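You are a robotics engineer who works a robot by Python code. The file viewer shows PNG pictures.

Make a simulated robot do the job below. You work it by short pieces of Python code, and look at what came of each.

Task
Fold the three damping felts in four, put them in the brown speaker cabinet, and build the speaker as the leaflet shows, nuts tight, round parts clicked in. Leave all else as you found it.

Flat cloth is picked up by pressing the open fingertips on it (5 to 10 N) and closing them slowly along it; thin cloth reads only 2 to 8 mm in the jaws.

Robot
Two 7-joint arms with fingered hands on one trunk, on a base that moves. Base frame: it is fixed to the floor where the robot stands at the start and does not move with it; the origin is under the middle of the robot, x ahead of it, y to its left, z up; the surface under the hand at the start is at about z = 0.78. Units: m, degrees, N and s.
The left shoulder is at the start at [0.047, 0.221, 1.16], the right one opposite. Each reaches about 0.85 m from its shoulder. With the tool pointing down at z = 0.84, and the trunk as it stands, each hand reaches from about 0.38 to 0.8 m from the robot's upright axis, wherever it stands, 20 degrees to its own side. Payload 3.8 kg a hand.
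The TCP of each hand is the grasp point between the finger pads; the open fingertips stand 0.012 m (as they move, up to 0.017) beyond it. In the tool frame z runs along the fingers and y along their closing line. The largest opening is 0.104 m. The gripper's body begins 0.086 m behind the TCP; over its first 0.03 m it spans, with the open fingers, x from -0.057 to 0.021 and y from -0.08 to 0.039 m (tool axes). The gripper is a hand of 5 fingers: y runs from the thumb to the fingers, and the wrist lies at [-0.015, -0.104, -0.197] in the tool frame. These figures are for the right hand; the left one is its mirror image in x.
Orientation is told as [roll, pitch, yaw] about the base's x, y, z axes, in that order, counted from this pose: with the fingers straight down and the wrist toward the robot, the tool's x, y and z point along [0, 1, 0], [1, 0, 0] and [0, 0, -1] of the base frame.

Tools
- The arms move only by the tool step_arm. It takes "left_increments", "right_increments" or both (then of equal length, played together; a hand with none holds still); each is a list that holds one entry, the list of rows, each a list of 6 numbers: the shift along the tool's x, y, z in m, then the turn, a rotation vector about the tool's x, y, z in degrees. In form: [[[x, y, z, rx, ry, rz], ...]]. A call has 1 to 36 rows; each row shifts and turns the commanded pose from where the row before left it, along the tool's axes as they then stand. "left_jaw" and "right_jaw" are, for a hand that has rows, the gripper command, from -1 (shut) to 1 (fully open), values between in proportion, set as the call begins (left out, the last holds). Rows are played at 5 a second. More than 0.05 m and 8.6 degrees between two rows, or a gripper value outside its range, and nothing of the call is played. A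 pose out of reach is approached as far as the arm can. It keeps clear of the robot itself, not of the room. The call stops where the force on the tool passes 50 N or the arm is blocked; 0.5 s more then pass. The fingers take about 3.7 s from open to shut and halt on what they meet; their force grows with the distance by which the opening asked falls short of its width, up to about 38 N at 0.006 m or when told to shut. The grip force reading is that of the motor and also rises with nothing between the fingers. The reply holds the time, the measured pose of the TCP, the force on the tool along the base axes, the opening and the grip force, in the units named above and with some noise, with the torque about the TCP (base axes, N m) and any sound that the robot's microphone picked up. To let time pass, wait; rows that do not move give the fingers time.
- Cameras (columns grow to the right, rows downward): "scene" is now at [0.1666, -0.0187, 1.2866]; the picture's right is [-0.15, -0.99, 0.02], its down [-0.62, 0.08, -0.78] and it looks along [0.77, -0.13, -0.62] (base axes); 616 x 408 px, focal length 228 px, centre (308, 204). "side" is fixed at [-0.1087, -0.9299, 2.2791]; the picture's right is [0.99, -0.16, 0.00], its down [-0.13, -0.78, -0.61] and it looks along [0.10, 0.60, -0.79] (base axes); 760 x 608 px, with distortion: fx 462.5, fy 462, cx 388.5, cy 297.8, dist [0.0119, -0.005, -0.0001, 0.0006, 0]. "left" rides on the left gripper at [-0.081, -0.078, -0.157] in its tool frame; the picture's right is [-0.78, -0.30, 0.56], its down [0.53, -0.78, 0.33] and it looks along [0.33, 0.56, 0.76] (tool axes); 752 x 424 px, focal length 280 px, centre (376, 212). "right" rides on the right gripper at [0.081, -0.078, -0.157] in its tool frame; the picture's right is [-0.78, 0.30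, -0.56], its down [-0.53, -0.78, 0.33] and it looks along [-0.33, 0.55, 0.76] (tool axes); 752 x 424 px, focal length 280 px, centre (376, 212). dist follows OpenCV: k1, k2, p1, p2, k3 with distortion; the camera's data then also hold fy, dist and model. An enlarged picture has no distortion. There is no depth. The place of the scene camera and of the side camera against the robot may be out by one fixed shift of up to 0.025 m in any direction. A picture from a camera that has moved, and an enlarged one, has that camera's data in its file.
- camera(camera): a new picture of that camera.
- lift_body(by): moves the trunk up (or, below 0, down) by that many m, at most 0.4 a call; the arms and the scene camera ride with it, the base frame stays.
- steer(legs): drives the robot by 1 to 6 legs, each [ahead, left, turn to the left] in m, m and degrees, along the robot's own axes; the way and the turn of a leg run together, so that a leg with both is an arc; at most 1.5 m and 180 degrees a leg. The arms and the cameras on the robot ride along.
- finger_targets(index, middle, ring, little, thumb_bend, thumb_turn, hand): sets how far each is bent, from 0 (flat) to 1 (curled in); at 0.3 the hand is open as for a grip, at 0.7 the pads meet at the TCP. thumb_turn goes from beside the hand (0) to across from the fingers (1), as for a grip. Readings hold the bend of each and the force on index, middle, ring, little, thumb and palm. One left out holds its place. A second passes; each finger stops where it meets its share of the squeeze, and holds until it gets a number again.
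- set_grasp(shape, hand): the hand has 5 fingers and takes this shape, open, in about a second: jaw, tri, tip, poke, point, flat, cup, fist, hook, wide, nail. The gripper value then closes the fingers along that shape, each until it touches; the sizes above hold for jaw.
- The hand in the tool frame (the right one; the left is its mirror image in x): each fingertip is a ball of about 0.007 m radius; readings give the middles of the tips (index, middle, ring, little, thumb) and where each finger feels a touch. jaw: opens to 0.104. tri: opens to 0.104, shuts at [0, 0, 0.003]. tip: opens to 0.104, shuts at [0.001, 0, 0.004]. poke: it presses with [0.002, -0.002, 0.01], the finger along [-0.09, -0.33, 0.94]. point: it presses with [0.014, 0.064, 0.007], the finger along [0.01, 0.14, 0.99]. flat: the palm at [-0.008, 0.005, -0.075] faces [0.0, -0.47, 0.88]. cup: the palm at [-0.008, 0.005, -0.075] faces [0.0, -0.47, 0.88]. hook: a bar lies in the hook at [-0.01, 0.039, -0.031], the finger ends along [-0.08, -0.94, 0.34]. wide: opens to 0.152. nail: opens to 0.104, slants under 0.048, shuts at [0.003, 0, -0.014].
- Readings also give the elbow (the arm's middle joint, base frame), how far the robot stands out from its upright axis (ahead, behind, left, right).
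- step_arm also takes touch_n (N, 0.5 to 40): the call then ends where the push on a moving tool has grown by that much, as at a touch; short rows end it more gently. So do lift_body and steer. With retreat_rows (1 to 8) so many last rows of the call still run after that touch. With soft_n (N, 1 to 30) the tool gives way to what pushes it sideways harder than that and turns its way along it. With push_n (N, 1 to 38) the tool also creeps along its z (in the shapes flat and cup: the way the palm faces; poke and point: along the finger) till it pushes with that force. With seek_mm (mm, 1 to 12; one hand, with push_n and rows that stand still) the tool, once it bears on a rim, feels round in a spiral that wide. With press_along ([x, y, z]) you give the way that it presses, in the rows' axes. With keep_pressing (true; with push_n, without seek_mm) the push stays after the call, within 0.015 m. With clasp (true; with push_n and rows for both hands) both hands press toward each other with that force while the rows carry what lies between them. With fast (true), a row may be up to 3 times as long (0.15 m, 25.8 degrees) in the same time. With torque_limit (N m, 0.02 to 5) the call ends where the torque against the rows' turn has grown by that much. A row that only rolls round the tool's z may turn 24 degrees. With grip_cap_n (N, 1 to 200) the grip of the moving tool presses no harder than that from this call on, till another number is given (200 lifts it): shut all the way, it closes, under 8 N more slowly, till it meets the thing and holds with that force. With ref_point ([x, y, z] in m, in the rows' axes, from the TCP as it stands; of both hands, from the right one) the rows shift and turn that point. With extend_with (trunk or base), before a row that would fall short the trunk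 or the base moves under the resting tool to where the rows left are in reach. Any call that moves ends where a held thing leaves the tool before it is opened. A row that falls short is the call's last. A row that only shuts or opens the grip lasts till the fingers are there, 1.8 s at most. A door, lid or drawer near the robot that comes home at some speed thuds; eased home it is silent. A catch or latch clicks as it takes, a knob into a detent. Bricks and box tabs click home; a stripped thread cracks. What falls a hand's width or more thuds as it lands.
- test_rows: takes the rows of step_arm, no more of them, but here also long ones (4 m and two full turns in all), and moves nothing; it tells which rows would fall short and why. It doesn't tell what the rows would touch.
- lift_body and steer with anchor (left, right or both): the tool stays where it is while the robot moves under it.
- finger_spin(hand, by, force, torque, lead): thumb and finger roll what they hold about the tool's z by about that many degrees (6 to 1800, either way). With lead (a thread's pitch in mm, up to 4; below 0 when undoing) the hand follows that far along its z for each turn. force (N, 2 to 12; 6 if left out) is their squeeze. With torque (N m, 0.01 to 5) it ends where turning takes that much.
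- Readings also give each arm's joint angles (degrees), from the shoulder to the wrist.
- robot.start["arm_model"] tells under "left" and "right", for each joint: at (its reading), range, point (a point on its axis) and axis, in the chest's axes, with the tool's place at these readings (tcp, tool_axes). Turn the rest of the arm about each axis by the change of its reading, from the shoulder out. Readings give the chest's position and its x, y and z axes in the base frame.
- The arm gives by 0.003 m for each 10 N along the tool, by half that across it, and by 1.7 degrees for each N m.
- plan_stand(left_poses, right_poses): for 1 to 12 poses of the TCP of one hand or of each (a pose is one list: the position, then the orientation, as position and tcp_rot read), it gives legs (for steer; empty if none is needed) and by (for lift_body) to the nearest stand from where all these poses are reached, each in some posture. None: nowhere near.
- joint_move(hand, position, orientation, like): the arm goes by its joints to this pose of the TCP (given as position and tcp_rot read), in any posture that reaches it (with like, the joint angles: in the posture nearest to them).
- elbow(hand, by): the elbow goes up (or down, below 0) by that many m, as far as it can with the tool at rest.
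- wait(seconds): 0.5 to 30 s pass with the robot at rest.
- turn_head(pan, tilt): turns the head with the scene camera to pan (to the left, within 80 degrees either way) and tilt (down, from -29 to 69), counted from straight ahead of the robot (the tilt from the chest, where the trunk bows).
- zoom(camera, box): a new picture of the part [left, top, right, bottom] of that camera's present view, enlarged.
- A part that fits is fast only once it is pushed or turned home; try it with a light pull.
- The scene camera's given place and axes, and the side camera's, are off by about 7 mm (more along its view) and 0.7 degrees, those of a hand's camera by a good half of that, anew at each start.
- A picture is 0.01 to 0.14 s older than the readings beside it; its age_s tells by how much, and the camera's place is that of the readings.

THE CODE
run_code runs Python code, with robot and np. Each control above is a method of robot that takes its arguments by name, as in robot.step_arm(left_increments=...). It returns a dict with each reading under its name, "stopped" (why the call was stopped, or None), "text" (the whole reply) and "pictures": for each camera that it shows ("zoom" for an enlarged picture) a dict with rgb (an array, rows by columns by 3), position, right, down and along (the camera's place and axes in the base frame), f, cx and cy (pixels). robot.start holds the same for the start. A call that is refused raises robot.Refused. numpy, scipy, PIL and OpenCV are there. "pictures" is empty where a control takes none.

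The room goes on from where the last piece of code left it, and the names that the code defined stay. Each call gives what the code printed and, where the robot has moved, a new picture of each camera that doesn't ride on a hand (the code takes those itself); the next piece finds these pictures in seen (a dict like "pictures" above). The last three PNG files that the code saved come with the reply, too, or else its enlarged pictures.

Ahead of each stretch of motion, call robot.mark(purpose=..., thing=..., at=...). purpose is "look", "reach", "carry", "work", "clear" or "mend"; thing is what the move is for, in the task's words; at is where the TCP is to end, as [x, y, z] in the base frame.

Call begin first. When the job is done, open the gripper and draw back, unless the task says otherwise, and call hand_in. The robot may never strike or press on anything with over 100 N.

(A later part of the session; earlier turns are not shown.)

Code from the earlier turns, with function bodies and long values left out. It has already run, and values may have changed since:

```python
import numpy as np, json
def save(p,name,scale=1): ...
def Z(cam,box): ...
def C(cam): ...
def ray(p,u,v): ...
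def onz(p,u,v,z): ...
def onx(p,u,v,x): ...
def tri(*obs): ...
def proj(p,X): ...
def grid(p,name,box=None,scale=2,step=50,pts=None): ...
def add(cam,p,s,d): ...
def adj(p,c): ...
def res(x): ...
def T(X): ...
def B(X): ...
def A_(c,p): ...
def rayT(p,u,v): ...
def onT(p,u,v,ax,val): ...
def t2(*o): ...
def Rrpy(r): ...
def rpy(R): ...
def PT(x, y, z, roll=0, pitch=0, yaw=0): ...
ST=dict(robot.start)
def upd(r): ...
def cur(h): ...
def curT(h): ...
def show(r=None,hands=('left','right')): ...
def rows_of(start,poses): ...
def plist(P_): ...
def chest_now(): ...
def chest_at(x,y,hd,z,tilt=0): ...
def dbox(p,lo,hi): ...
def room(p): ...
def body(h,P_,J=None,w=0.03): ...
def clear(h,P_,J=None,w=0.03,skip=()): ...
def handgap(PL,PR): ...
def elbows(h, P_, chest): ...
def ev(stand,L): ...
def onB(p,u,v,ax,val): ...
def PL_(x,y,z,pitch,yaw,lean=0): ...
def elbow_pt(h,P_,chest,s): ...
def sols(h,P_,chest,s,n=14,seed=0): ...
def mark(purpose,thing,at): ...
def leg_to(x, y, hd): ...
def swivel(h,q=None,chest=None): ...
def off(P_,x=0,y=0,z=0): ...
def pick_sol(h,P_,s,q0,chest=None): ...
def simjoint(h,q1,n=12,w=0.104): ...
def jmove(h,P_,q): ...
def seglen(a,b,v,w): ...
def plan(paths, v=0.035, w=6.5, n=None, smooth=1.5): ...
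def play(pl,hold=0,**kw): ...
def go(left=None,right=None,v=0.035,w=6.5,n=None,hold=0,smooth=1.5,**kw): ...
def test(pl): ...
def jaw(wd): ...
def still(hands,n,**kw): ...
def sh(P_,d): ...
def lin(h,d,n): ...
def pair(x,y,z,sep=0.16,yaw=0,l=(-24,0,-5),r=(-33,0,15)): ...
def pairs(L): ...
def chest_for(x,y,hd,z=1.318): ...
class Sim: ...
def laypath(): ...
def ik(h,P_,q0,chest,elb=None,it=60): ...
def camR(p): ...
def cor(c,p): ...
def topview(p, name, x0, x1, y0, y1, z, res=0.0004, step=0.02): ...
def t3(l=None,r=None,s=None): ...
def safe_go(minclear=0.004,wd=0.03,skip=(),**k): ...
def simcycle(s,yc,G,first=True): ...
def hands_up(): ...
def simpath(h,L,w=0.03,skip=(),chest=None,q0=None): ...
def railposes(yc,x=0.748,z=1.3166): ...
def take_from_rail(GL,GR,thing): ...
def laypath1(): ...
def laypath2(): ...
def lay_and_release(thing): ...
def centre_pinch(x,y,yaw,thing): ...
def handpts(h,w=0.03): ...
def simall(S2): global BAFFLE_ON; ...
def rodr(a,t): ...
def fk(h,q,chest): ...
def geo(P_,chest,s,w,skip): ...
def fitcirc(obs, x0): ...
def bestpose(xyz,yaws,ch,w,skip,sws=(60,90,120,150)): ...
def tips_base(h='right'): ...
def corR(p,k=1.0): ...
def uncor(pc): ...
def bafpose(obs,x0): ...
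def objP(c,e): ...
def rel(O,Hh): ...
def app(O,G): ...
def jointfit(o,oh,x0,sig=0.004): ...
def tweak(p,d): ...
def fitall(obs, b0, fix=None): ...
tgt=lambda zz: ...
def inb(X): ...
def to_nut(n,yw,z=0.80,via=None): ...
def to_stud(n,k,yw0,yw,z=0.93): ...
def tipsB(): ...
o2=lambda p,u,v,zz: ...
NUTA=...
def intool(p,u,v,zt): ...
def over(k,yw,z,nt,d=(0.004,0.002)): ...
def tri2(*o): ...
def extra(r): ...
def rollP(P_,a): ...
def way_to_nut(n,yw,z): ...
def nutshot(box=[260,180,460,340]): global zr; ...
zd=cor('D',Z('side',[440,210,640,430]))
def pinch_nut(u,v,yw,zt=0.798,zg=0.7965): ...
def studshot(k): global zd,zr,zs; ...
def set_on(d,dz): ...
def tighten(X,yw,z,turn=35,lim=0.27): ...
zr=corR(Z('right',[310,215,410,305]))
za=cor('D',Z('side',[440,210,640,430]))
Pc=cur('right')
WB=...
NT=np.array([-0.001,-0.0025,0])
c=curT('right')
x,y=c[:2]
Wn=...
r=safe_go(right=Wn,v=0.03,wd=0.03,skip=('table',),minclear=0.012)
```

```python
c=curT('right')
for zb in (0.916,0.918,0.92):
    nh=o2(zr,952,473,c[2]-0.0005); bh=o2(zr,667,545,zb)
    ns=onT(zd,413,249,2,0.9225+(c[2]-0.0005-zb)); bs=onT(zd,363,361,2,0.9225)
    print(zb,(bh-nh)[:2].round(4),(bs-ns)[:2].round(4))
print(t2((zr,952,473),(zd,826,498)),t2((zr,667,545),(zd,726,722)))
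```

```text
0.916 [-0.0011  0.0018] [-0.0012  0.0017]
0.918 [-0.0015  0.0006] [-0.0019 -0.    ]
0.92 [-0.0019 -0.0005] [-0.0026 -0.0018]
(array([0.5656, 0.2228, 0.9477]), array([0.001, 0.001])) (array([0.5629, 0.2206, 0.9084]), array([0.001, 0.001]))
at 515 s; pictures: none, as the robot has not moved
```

```python
def put_nut(d,dz):
    z0=curT('right')[2]
    r=set_on(d,dz)
    if z0-curT('right')[2]<dz-0.0055 or not r['stopped']:
        r=still(['right'],3,push_n=3,seek_mm=2.5); show(r,('right',))
    print('total down',z0-curT('right')[2])
put_nut([-0.0014,0.001],0.024)
studshot('nr'); save(zd,'b.png',1); 
import os; os.remove('c.png')
```

```text
stopped: stopped in row 11 (right hand): the force on the tool changed by as much as was asked; the commanded pose now lies on the row's line, as far along as the tool got | ["right joints allow a turn about the tool's z of: [200.0, -130.0]", 'stops so far: 3', "stopped in row 11 (right hand): the force on the tool changed by as much as was asked; the commanded pose now lies on the row's line, as far along as the tool got"]
right T [0.5605 0.2163 0.9433] [ -0.    0.2 117.7] w 0.0198 gf 10.6 F [0.2, 0.3, 0.5] ff [9.7, 0.0, 0.1, 0.1, 9.7, 0.0] 
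    q [96.5, 86.3, -97.0, 105.2, 120.3, -63.7, -62.8] elb [ 0.447 -0.144  1.179]
base T [0.023 0.146] 45.4 chest [0.029 0.146 1.189] tilt 6.1 travel [-0.258, 0.198] t 517.9
went down 0.016599999999999948 expected 0.024
stopped: None | ["right joints allow a turn about the tool's z of: [200.0, -130.0]", 'the right tool went since the first touch: [-0.0019, 0.0002, -0.0003]', 'stops so far: 3']
right T [0.5586 0.2158 0.9427] [ -0.    0.2 117.7] w 0.019 gf 9.6 F [-0.1, -1.0, 2.9] ff [8.9, 0.1, 0.0, 0.1, 10.2, 0.0] 
    q [93.8, 86.5, -94.3, 105.6, 120.0, -63.7, -62.5] elb [ 0.447 -0.145  1.178]
base T [0.023 0.146] 45.4 chest [0.029 0.146 1.189] tilt 6.1 travel [-0.258, 0.198] t 534.9
total down 0.017199999999999993
at 535 s; pictures: scene, side, a.png, b.png
```

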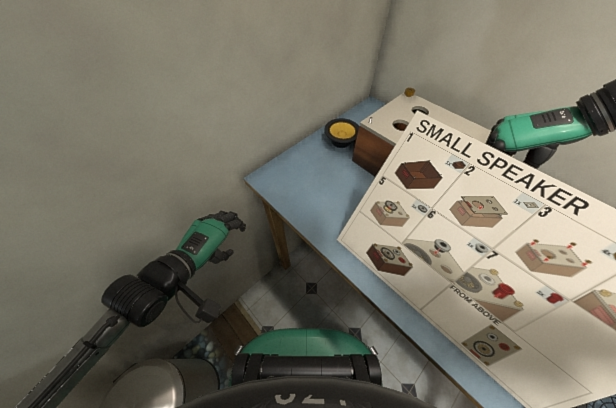

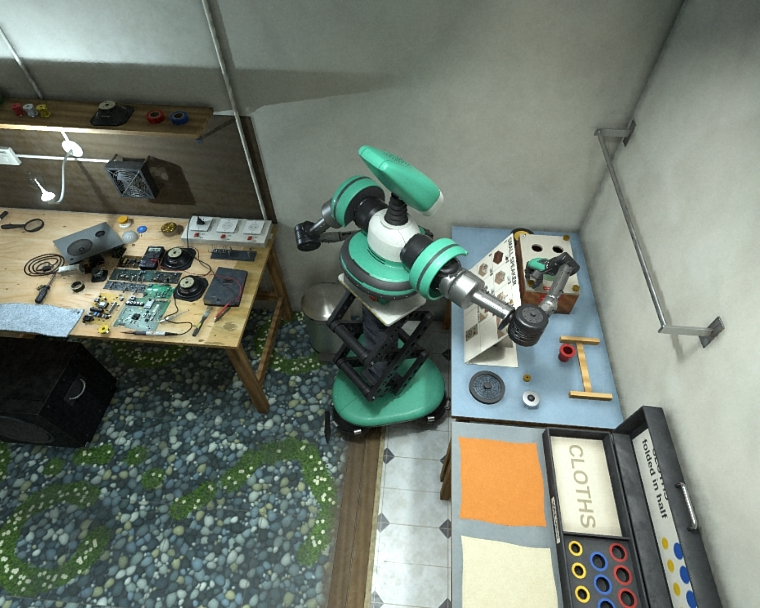

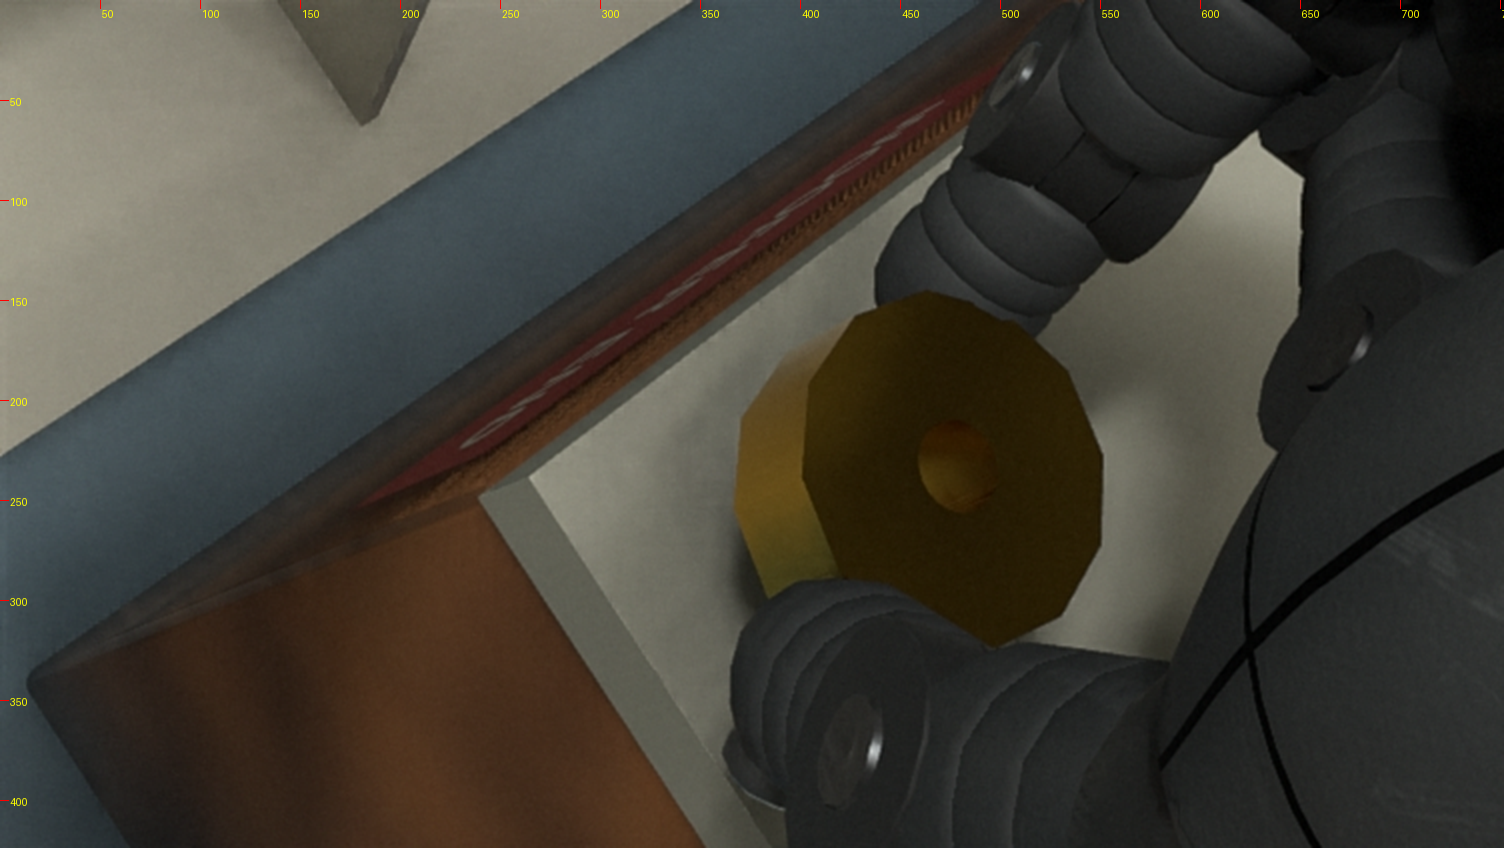

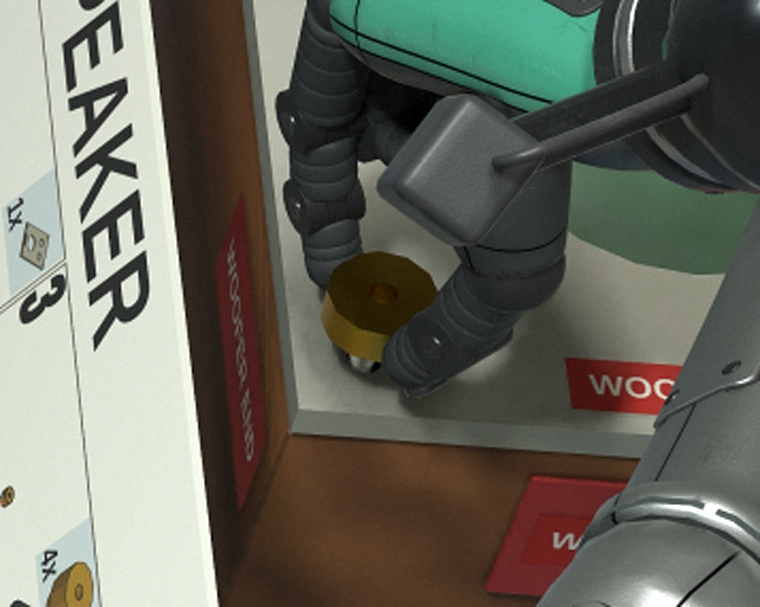

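```python
for h in (0.0275,0.0285,0.0295):
    ns=onT(zd,383,292,2,0.9225+h); bs=onT(zd,363,361,2,0.9225); print(h,(bs-ns)[:2].round(4))
c=curT('right')
# stud from the baffle corner in the hand picture: corner is (-0.0169,-0.0167) from the hole
for zb in (0.9135,0.9145,0.9155):
    cn=o2(zr,529,477,zb); nh=o2(zr,957,467,zb+0.0285); print(zb,(cn+[0.0169,0.0167,0]-nh)[:2].round(4))
cs=onT(zd,298,408,2,0.9225); print('side: stud from corner',(bs-cs).round(4))
```

```text
0.0275 [0.0019 0.0018]
0.0285 [0.0023 0.0026]
0.0295 [0.0026 0.0035]
0.9135 [0.0019 0.0027]
0.9145 [0.0021 0.0029]
0.9155 [0.0022 0.0031]
side: stud from corner [0.0168 0.0158 0.    ]
at 535 s; pictures: none, as the robot has not moved
```

```python
mark('mend','nut',B([c[0]+0.0022,c[1]+0.0027,c[2]-0.01]))
tx,ty=c[0]+0.0022,c[1]+0.0027
r=go(right=[PT(c[0]+0.001,c[1]+0.001,c[2]+0.0025,0,0,c[5]),PT(tx,ty,c[2]+0.0025,0,0,c[5])],n=2); show(r,('right',))
r=go(right=[PT(tx,ty,c[2]-0.0125,0,0,c[5])],v=0.0018,touch_n=1.8); show(r,('right',))
studshot('nr'); save(zd,'b.png',1); os.remove('c.png')
```

```text
stopped: None | ["right joints allow a turn about the tool's z of: [200.0, -130.0]", 'stops so far: 3']
right T [0.5604 0.2194 0.9445] [  0.2  -0.3 117.7] w 0.019 gf 9.9 F [0.1, 0.2, -0.3] ff [9.2, 0.1, 0.0, 0.1, 9.1, 0.1] 
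    q [93.8, 85.9, -94.1, 104.8, 120.7, -63.8, -62.8] elb [ 0.448 -0.143  1.178]
base T [0.023 0.146] 45.4 chest [0.029 0.146 1.189] tilt 6.1 travel [-0.258, 0.198] t 535.7
stopped: stopped in row 9 (right hand): the force on the tool changed by as much as was asked; the commanded pose now lies on the row's line, as far along as the tool got | ["right joints allow a turn about the tool's z of: [200.0, -130.0]", 'stops so far: 3', "stopped in row 9 (right hand): the force on the tool changed by as much as was asked; the commanded pose now lies on the row's line, as far along as the tool got"]
right T [0.5608 0.2193 0.9337] [ -0.3  -0.1 117.8] w 0.0186 gf 9.9 F [0.1, 1.3, -1.5] ff [9.8, 0.1, 0.1, 0.0, 8.7, 0.0] 
    q [92.6, 85.8, -94.5, 104.8, 120.1, -62.2, -63.7] elb [ 0.448 -0.143  1.177]
base T [0.023 0.146] 45.4 chest [0.03  0.146 1.189] tilt 6.1 travel [-0.258, 0.198] t 538.0
at 538 s; pictures: scene, side, a.png, b.png
```

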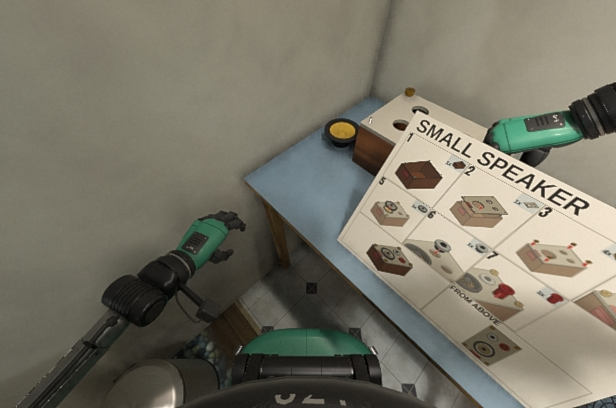

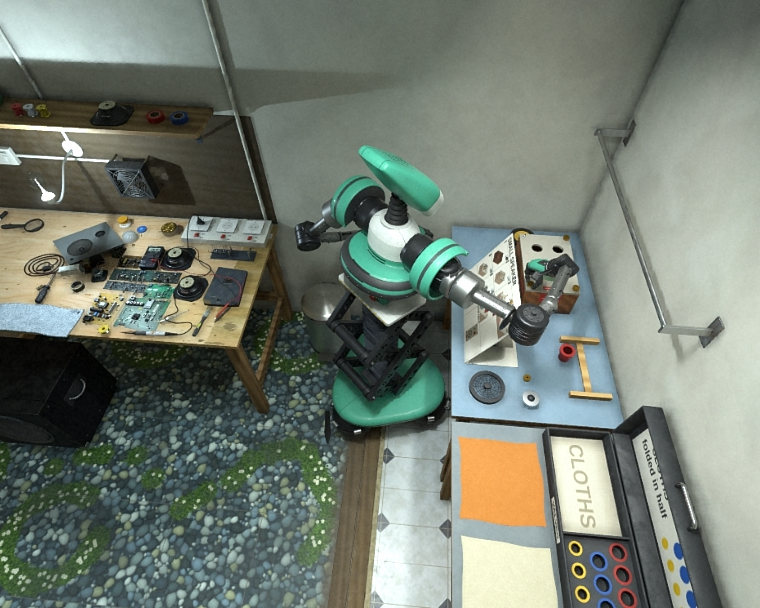

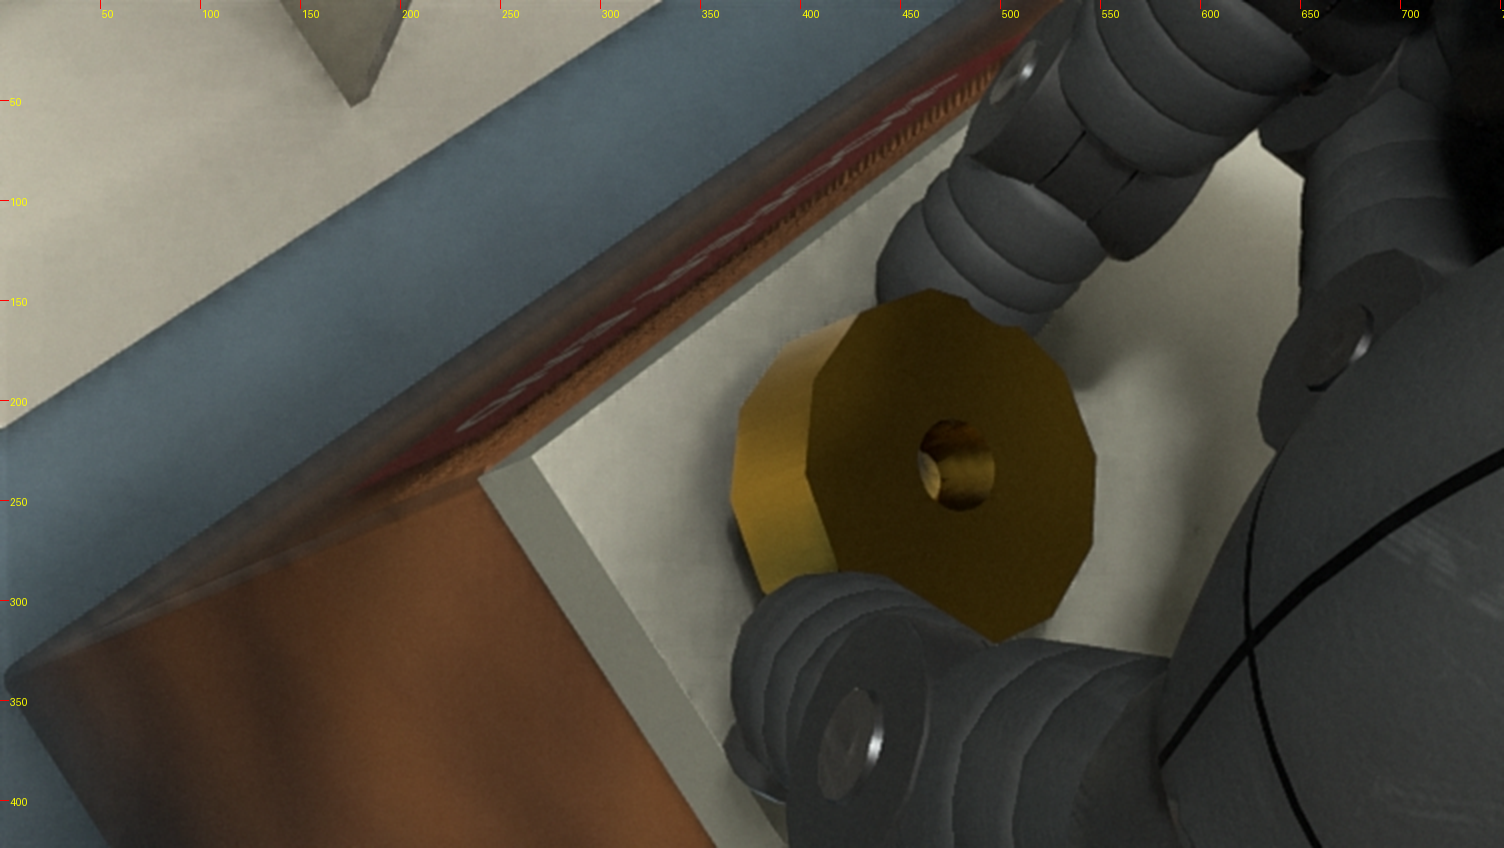

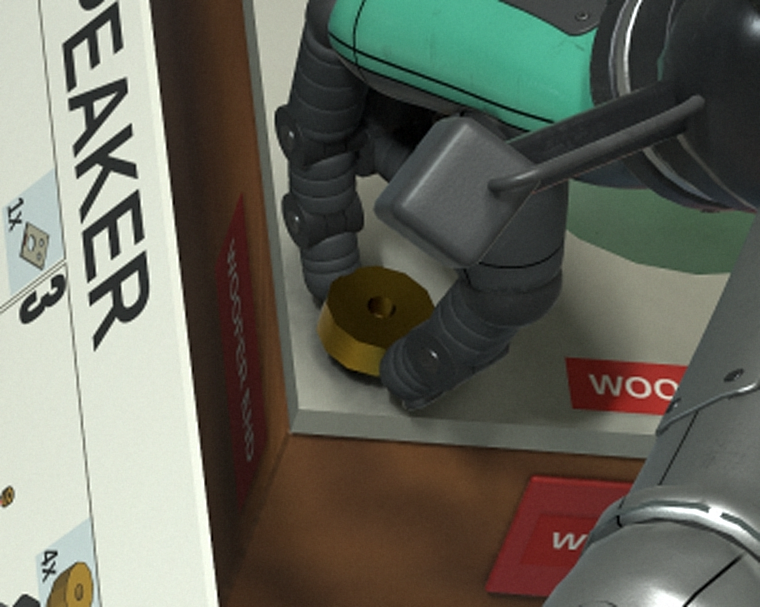

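```python
mark('work','nut',cur('right')[0]+[0,0,-0.003])
Xn=T(off(cur('right'),-0.001,-0.0025,0)[0]); print(Xn)
r=upd(robot.finger_spin(hand='right',by=1100,force=8,lead=1.0)); show(r,('right',)); extra(r); print(ST['right_fingertips'],ST['right_wrist_torque'],swivel('right'))
studshot('nr'); save(zd,'b.png',1); os.remove('c.png')
```

```text
[0.5629 0.2176 0.9337]
stopped: it turns too hard, or the strokes slip, at about 0.20 N m | ['stops so far: 3', 'fingers rolled: 997.0', 'strokes: 24', 'stopped: it turns too hard, or the strokes slip, at about 0.20 N m']
right T [0.5558 0.2311 0.9277] [ 0.5 -0.5 47.4] w 0.035 gf 0.0 F [1.2, 0.9, 2.6] ff [2.7, 0.1, 0.1, 0.0, 0.0, 0.1] 
    q [78.0, 93.1, -83.6, 130.9, 55.9, -52.2, 47.9] elb [ 0.425 -0.171  1.181]
base T [0.023 0.146] 45.4 chest [0.029 0.146 1.189] tilt 6.1 travel [-0.258, 0.198] t 601.3
['stops so far: 3', 'fingers rolled: 997.0', 'strokes: 24', 'stopped: it turns too hard, or the strokes slip, at about 0.20 N m']
[[-0.0003, 0.0238, 0.0042], [-0.0081, -0.004, -0.0471], [-0.0247, -0.0069, -0.0555], [-0.0366, -0.0082, -0.0603], [-0.0005, -0.0239, 0.0029]] [0.01, 0.01, 0.02] (94.3, 0.313)
at 601 s; pictures: scene, side, a.png, b.png
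```

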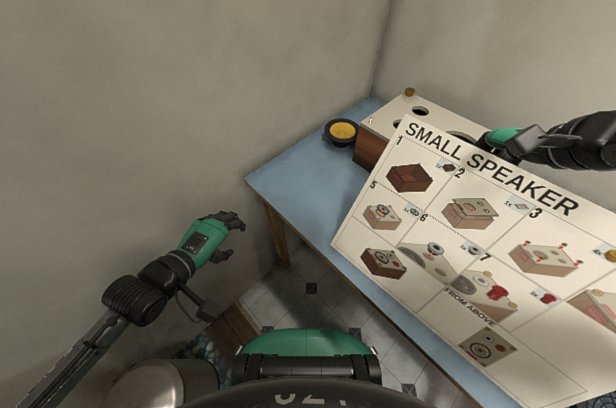

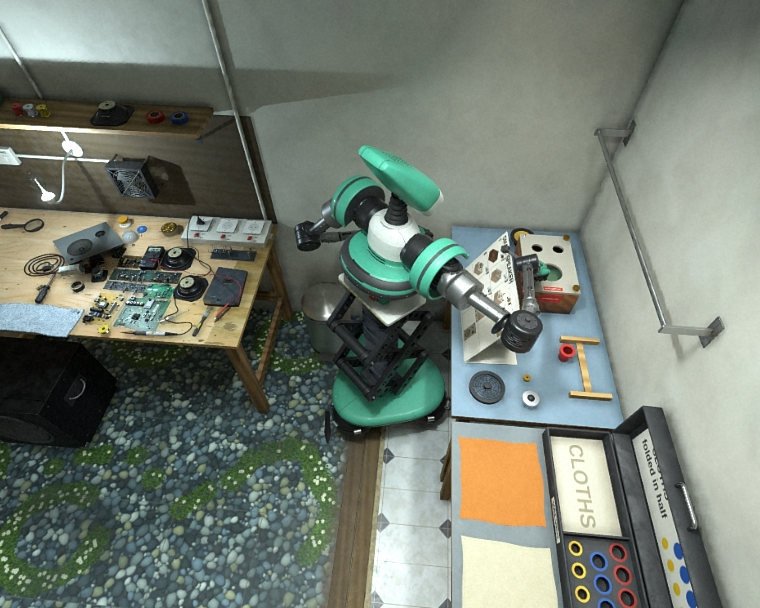

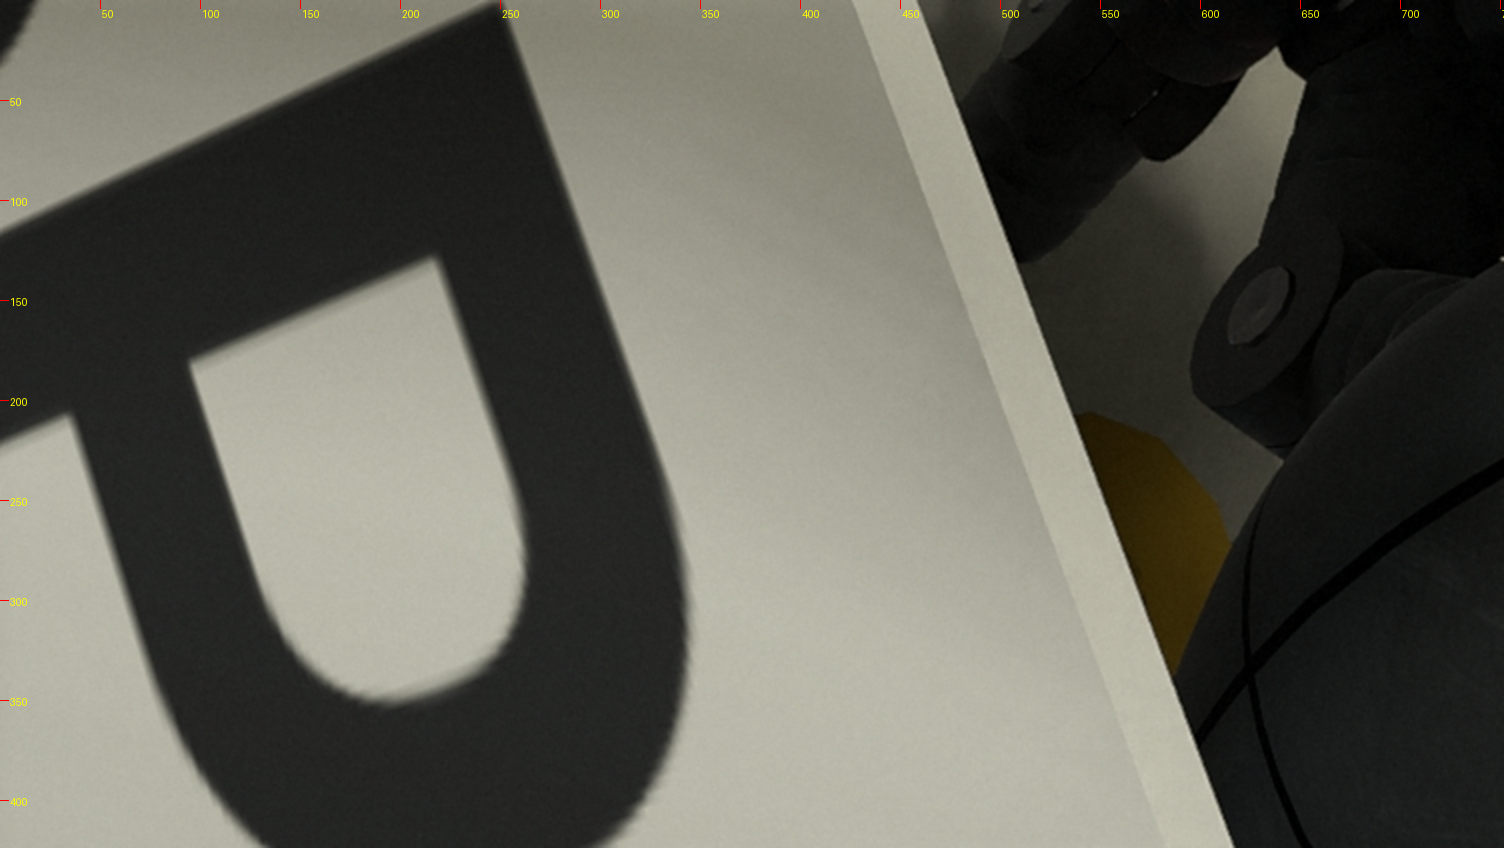

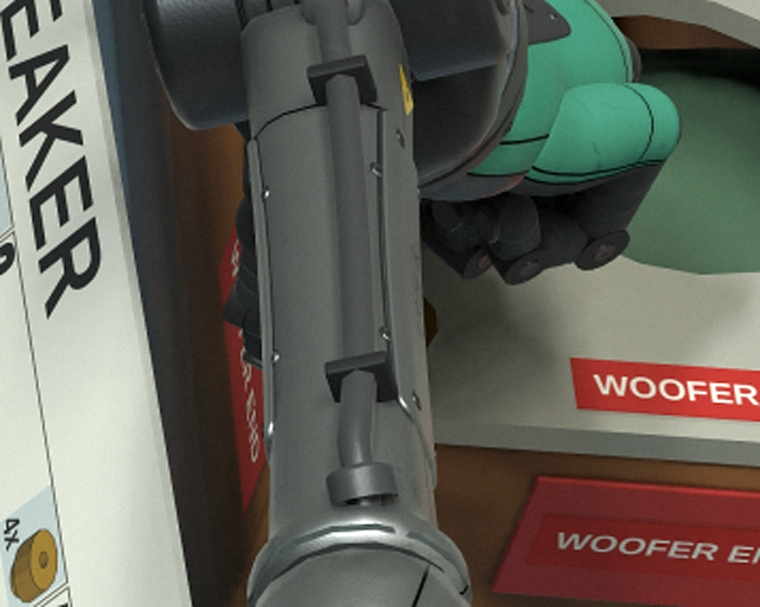

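```python
za2=cor('D',Z('side',[440,210,640,430])); save(za2,'a.png',2)
zs2=cor('S',Z('scene',[440,100,600,210])); save(zs2,'b.png',2)
zs3=cor('S',C('scene')); save(zs3,'c.png',2)
print(curT('right'),T(off(cur('right'),0.081,-0.078,-0.157)[0]),T(off(cur('right'),-0.015,-0.104,-0.197)[0]))
```

```text
[ 0.5558  0.2311  0.9277  0.5    -0.5    47.4373] [0.4435 0.2265 1.0847] [0.4967 0.142  1.1236]
at 601 s; pictures: a.png, b.png, c.png
```

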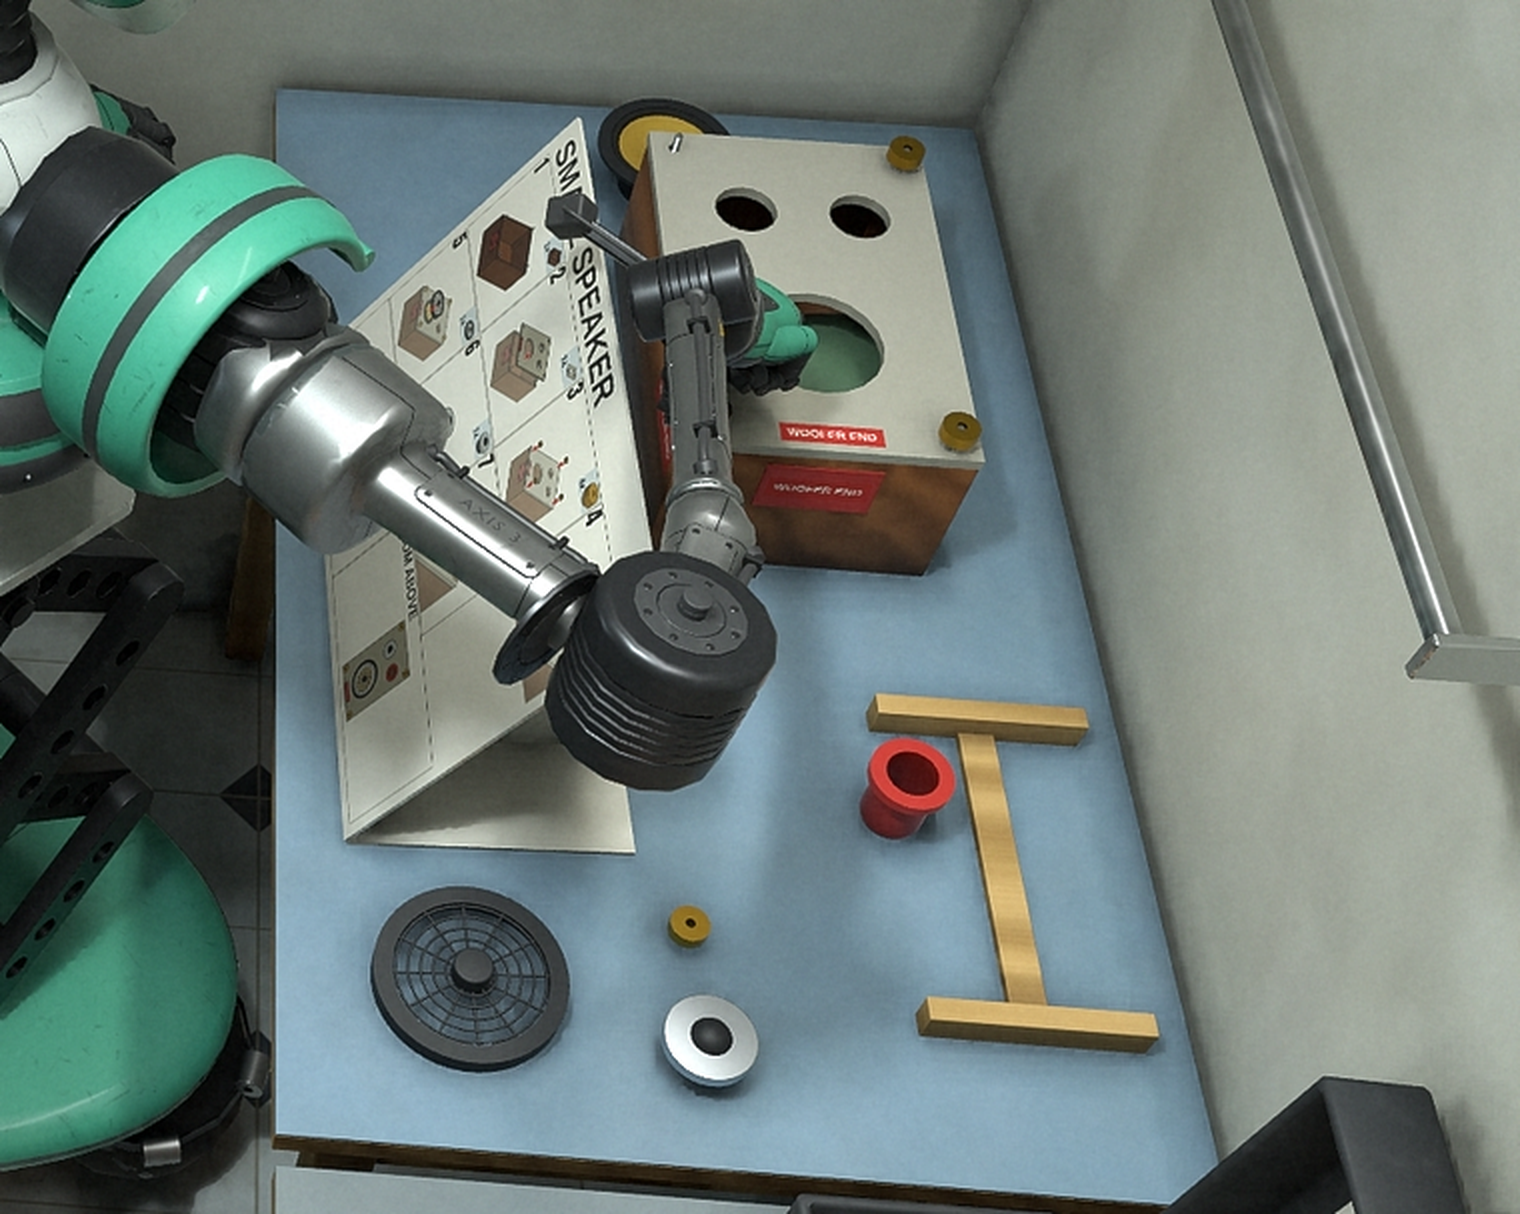

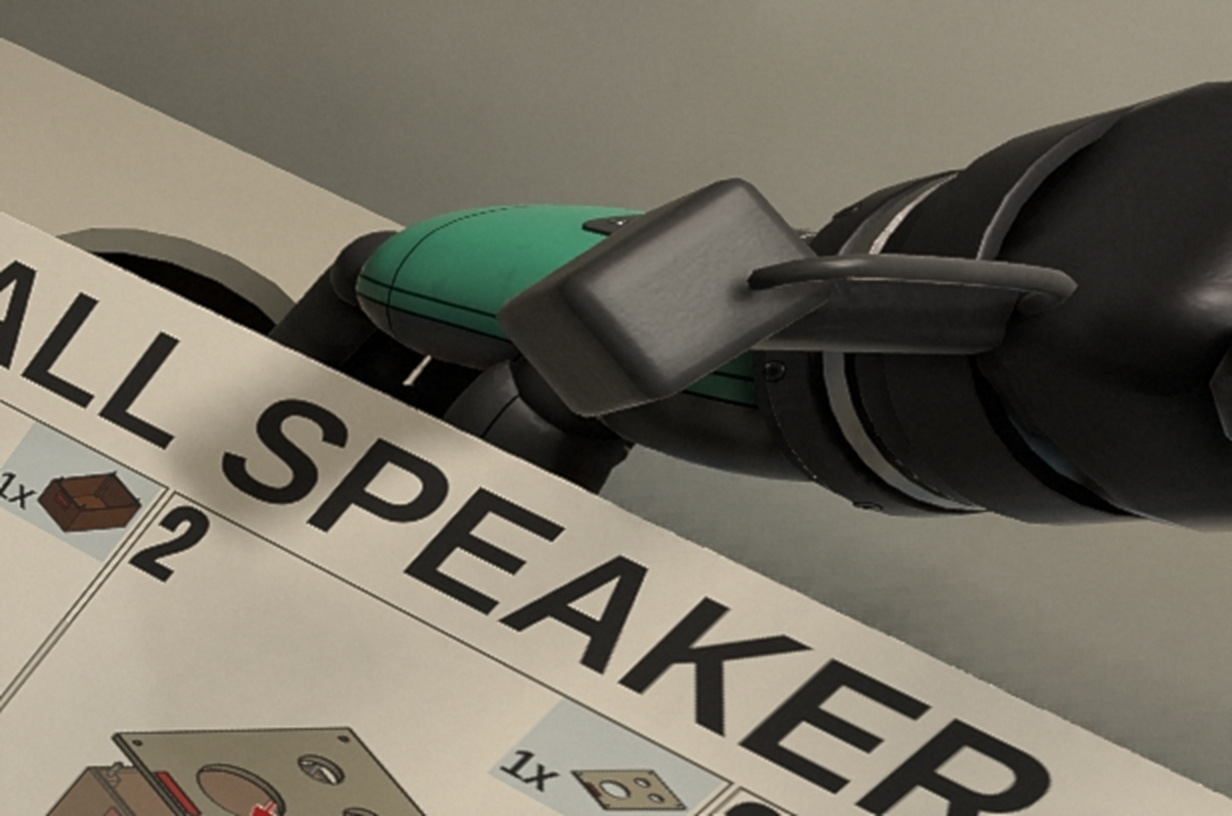

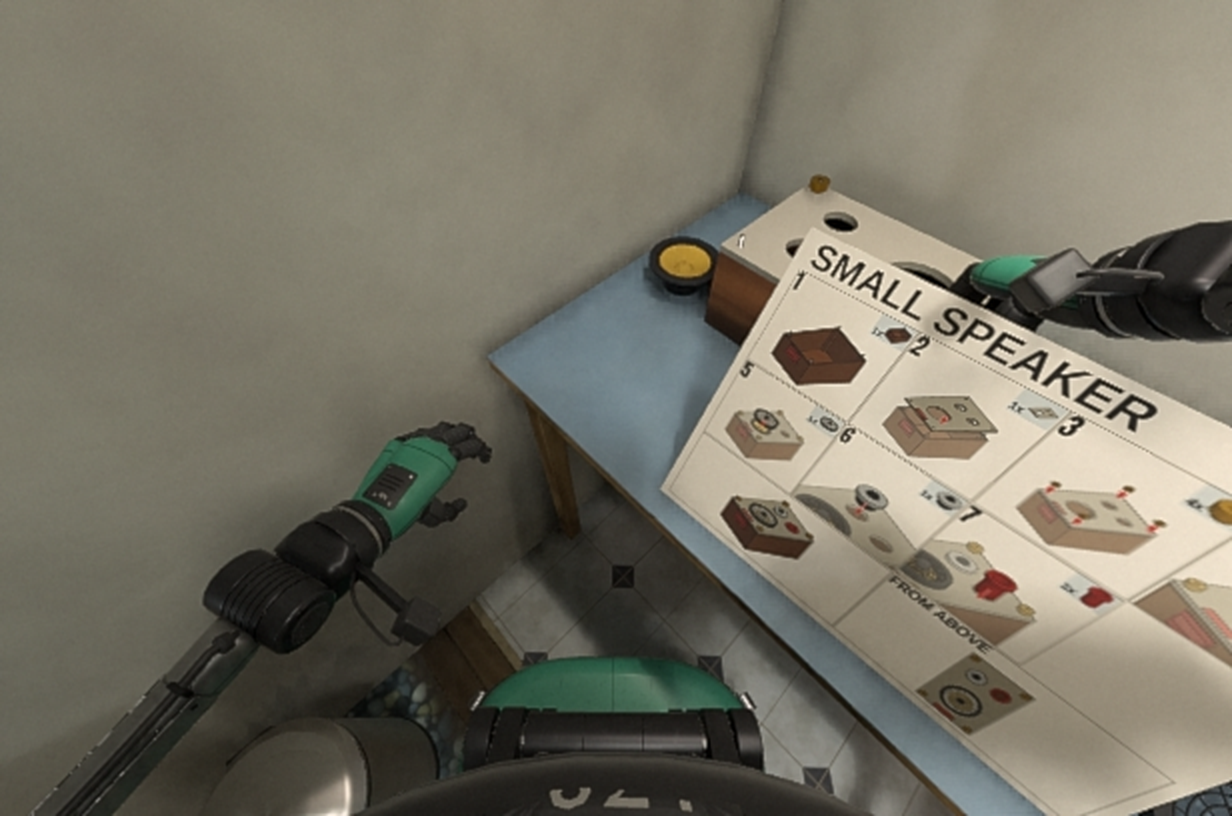

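```python
print('leaflet top-left now',t2((za2,581,118),(zs3,816,228)),'side only',o2(za2,581,118,1.05),'before',o2(za,611*1,129*1,1.05) if za['rgb'].shape==za2['rgb'].shape else None)
print('front right',o2(za2,345,841,0.79),'before',o2(za,350,845,0.79))
Pc=cur('right')
mark('mend','nut',B([0.56,0.218,0.93]))
r=safe_go(right=[sh(Pc,[0,0,0.02]),PT(0.562,0.222,0.955,0,0,80),PT(0.56,0.2185,0.95,0,0,122)],wd=0.04,skip=('table','cab'),minclear=0.0,right_jaw=jaw(0.04)); show(r,('right',))
studshot('nr'); save(zd,'b.png',1); os.remove('c.png')
```

```text
leaflet top-left now (array([0.4597, 0.3622, 1.0508]), array([0.0007, 0.0007])) side only [0.4602 0.364  1.05  ] before [0.4796 0.3549 1.05  ]
front right [ 0.3268 -0.0575  0.79  ] before [ 0.33   -0.0602  0.79  ]
stopped: None | ["right joints allow a turn about the tool's z of: [200.0, -130.0]", 'stops so far: 3']
right T [0.5591 0.2183 0.9486] [  0.1  -0.2 122.3] w 0.041 gf 0.0 F [0.4, 0.1, 0.1] ff [0.1, 0.0, 0.1, 0.0, 0.0, 0.1] 
    q [78.4, 84.6, -77.1, 103.3, 120.6, -68.2, -66.0] elb [ 0.451 -0.138  1.172]
base T [0.023 0.146] 45.4 chest [0.029 0.146 1.189] tilt 6.1 travel [-0.258, 0.198] t 604.5
at 605 s; pictures: scene, side, a.png, b.png
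```

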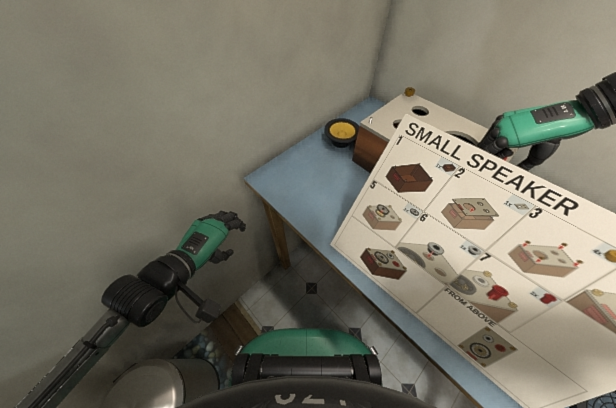

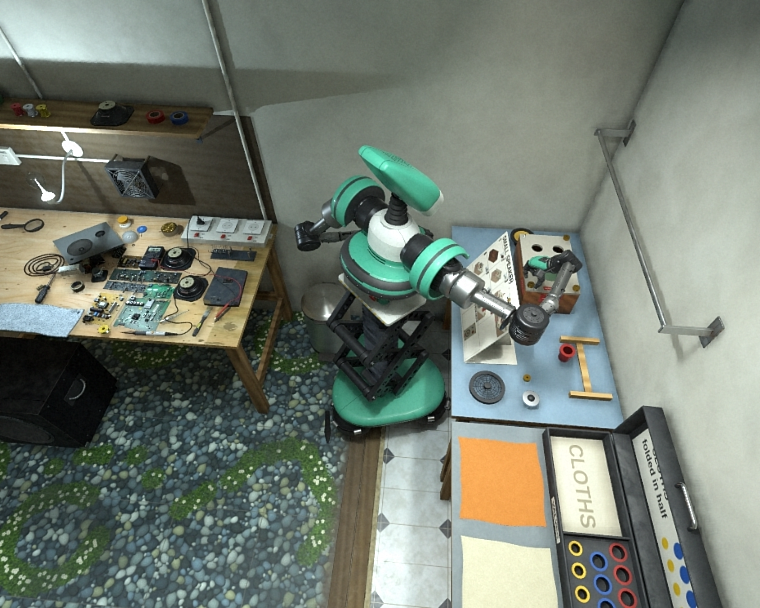

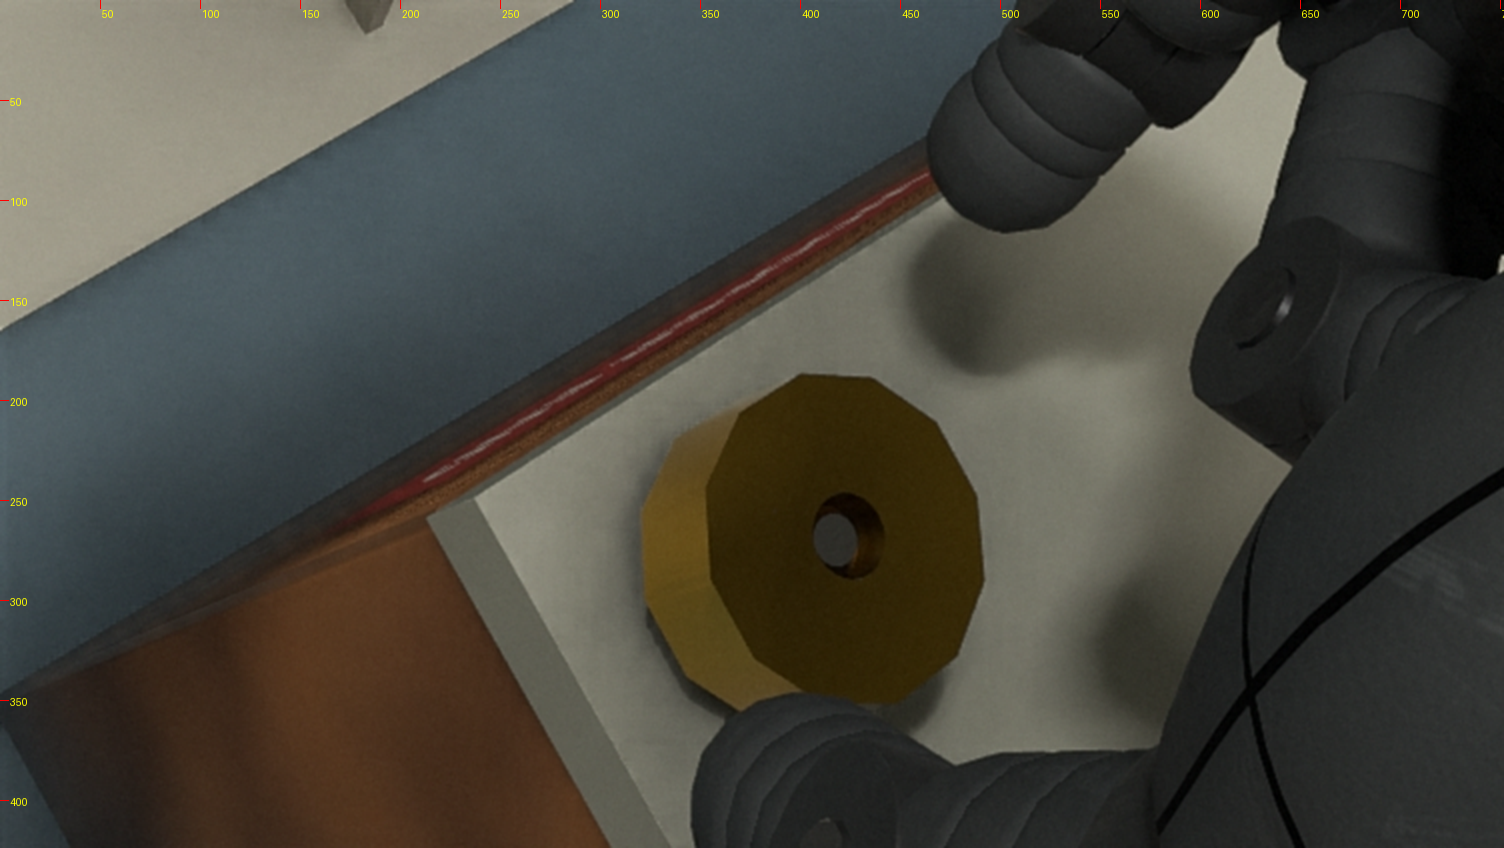

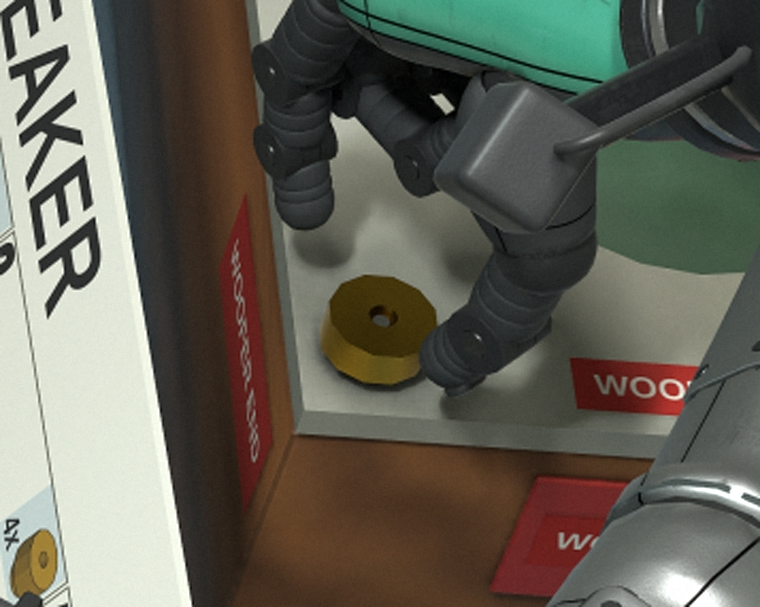

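```python
X=o2(zr,848,535,0.9295); print(X)
mark('work','nut',B([X[0],X[1],0.9295]))
r=tighten(X[:2],122,0.9297,turn=30)
zr=corR(Z('right',[310,215,410,305])); grid(zr,'a.png',scale=1,step=50)
```

```text
[0.564  0.2189 0.9295]
stopped: None | ["right joints allow a turn about the tool's z of: [200.0, -130.0]", 'stops so far: 3']
right T [0.5639 0.2196 0.9296] [  0.1   0.2 121.7] w 0.0163 gf 29.6 F [0.2, 0.3, 0.3] ff [27.9, 0.1, 0.0, 0.1, 27.8, 0.0] 
    q [76.7, 83.5, -77.9, 101.9, 119.7, -66.1, -67.1] elb [ 0.453 -0.134  1.168]
base T [0.023 0.146] 45.4 chest [0.029 0.146 1.189] tilt 6.1 travel [-0.258, 0.198] t 607.1
[[0.0013, 0.0142, 0.0038], [-0.0093, -0.0033, -0.0516], [-0.0253, -0.0072, -0.0601], [-0.0363, -0.0083, -0.0657], [-0.0006, -0.0168, 0.0013]] [[0.0003, 0.011, 0.0041], None, None, None, [0.0007, -0.0129, 0.0022]] [-0.03, 0.06, 0.07]
stopped: stopped in row 11 (right hand): the torque grew by the amount asked; the commanded pose is now the measured one | ["right joints allow a turn about the tool's z of: [180.0, -150.0]", 'stops so far: 3', 'stopped in row 11 (right hand): the torque grew by the amount asked; the commanded pose is now the measured one']
right T [0.5637 0.2198 0.9296] [ 0.2  0.2 97.4] w 0.0148 gf 30.3 F [0.6, -1.7, 0.2] ff [31.2, 0.0, 0.0, 0.0, 33.2, 0.0] 
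    q [74.4, 90.9, -77.6, 112.6, 109.2, -51.0, -39.7] elb [ 0.433 -0.163  1.179]
base T [0.023 0.146] 45.4 chest [0.03  0.146 1.189] tilt 6.1 travel [-0.258, 0.198] t 610.7
[[0.0013, 0.0142, 0.0038], [-0.0089, -0.0023, -0.0592], [-0.0261, -0.004, -0.0658], [-0.0376, -0.0055, -0.0712], [-0.0033, -0.0178, 0.0022]] [[0.0006, 0.011, 0.0039], None, None, None, [-0.0013, -0.0142, 0.0018]] [-0.04, 0.06, 0.35]
at 611 s; pictures: scene, side, a.png
```

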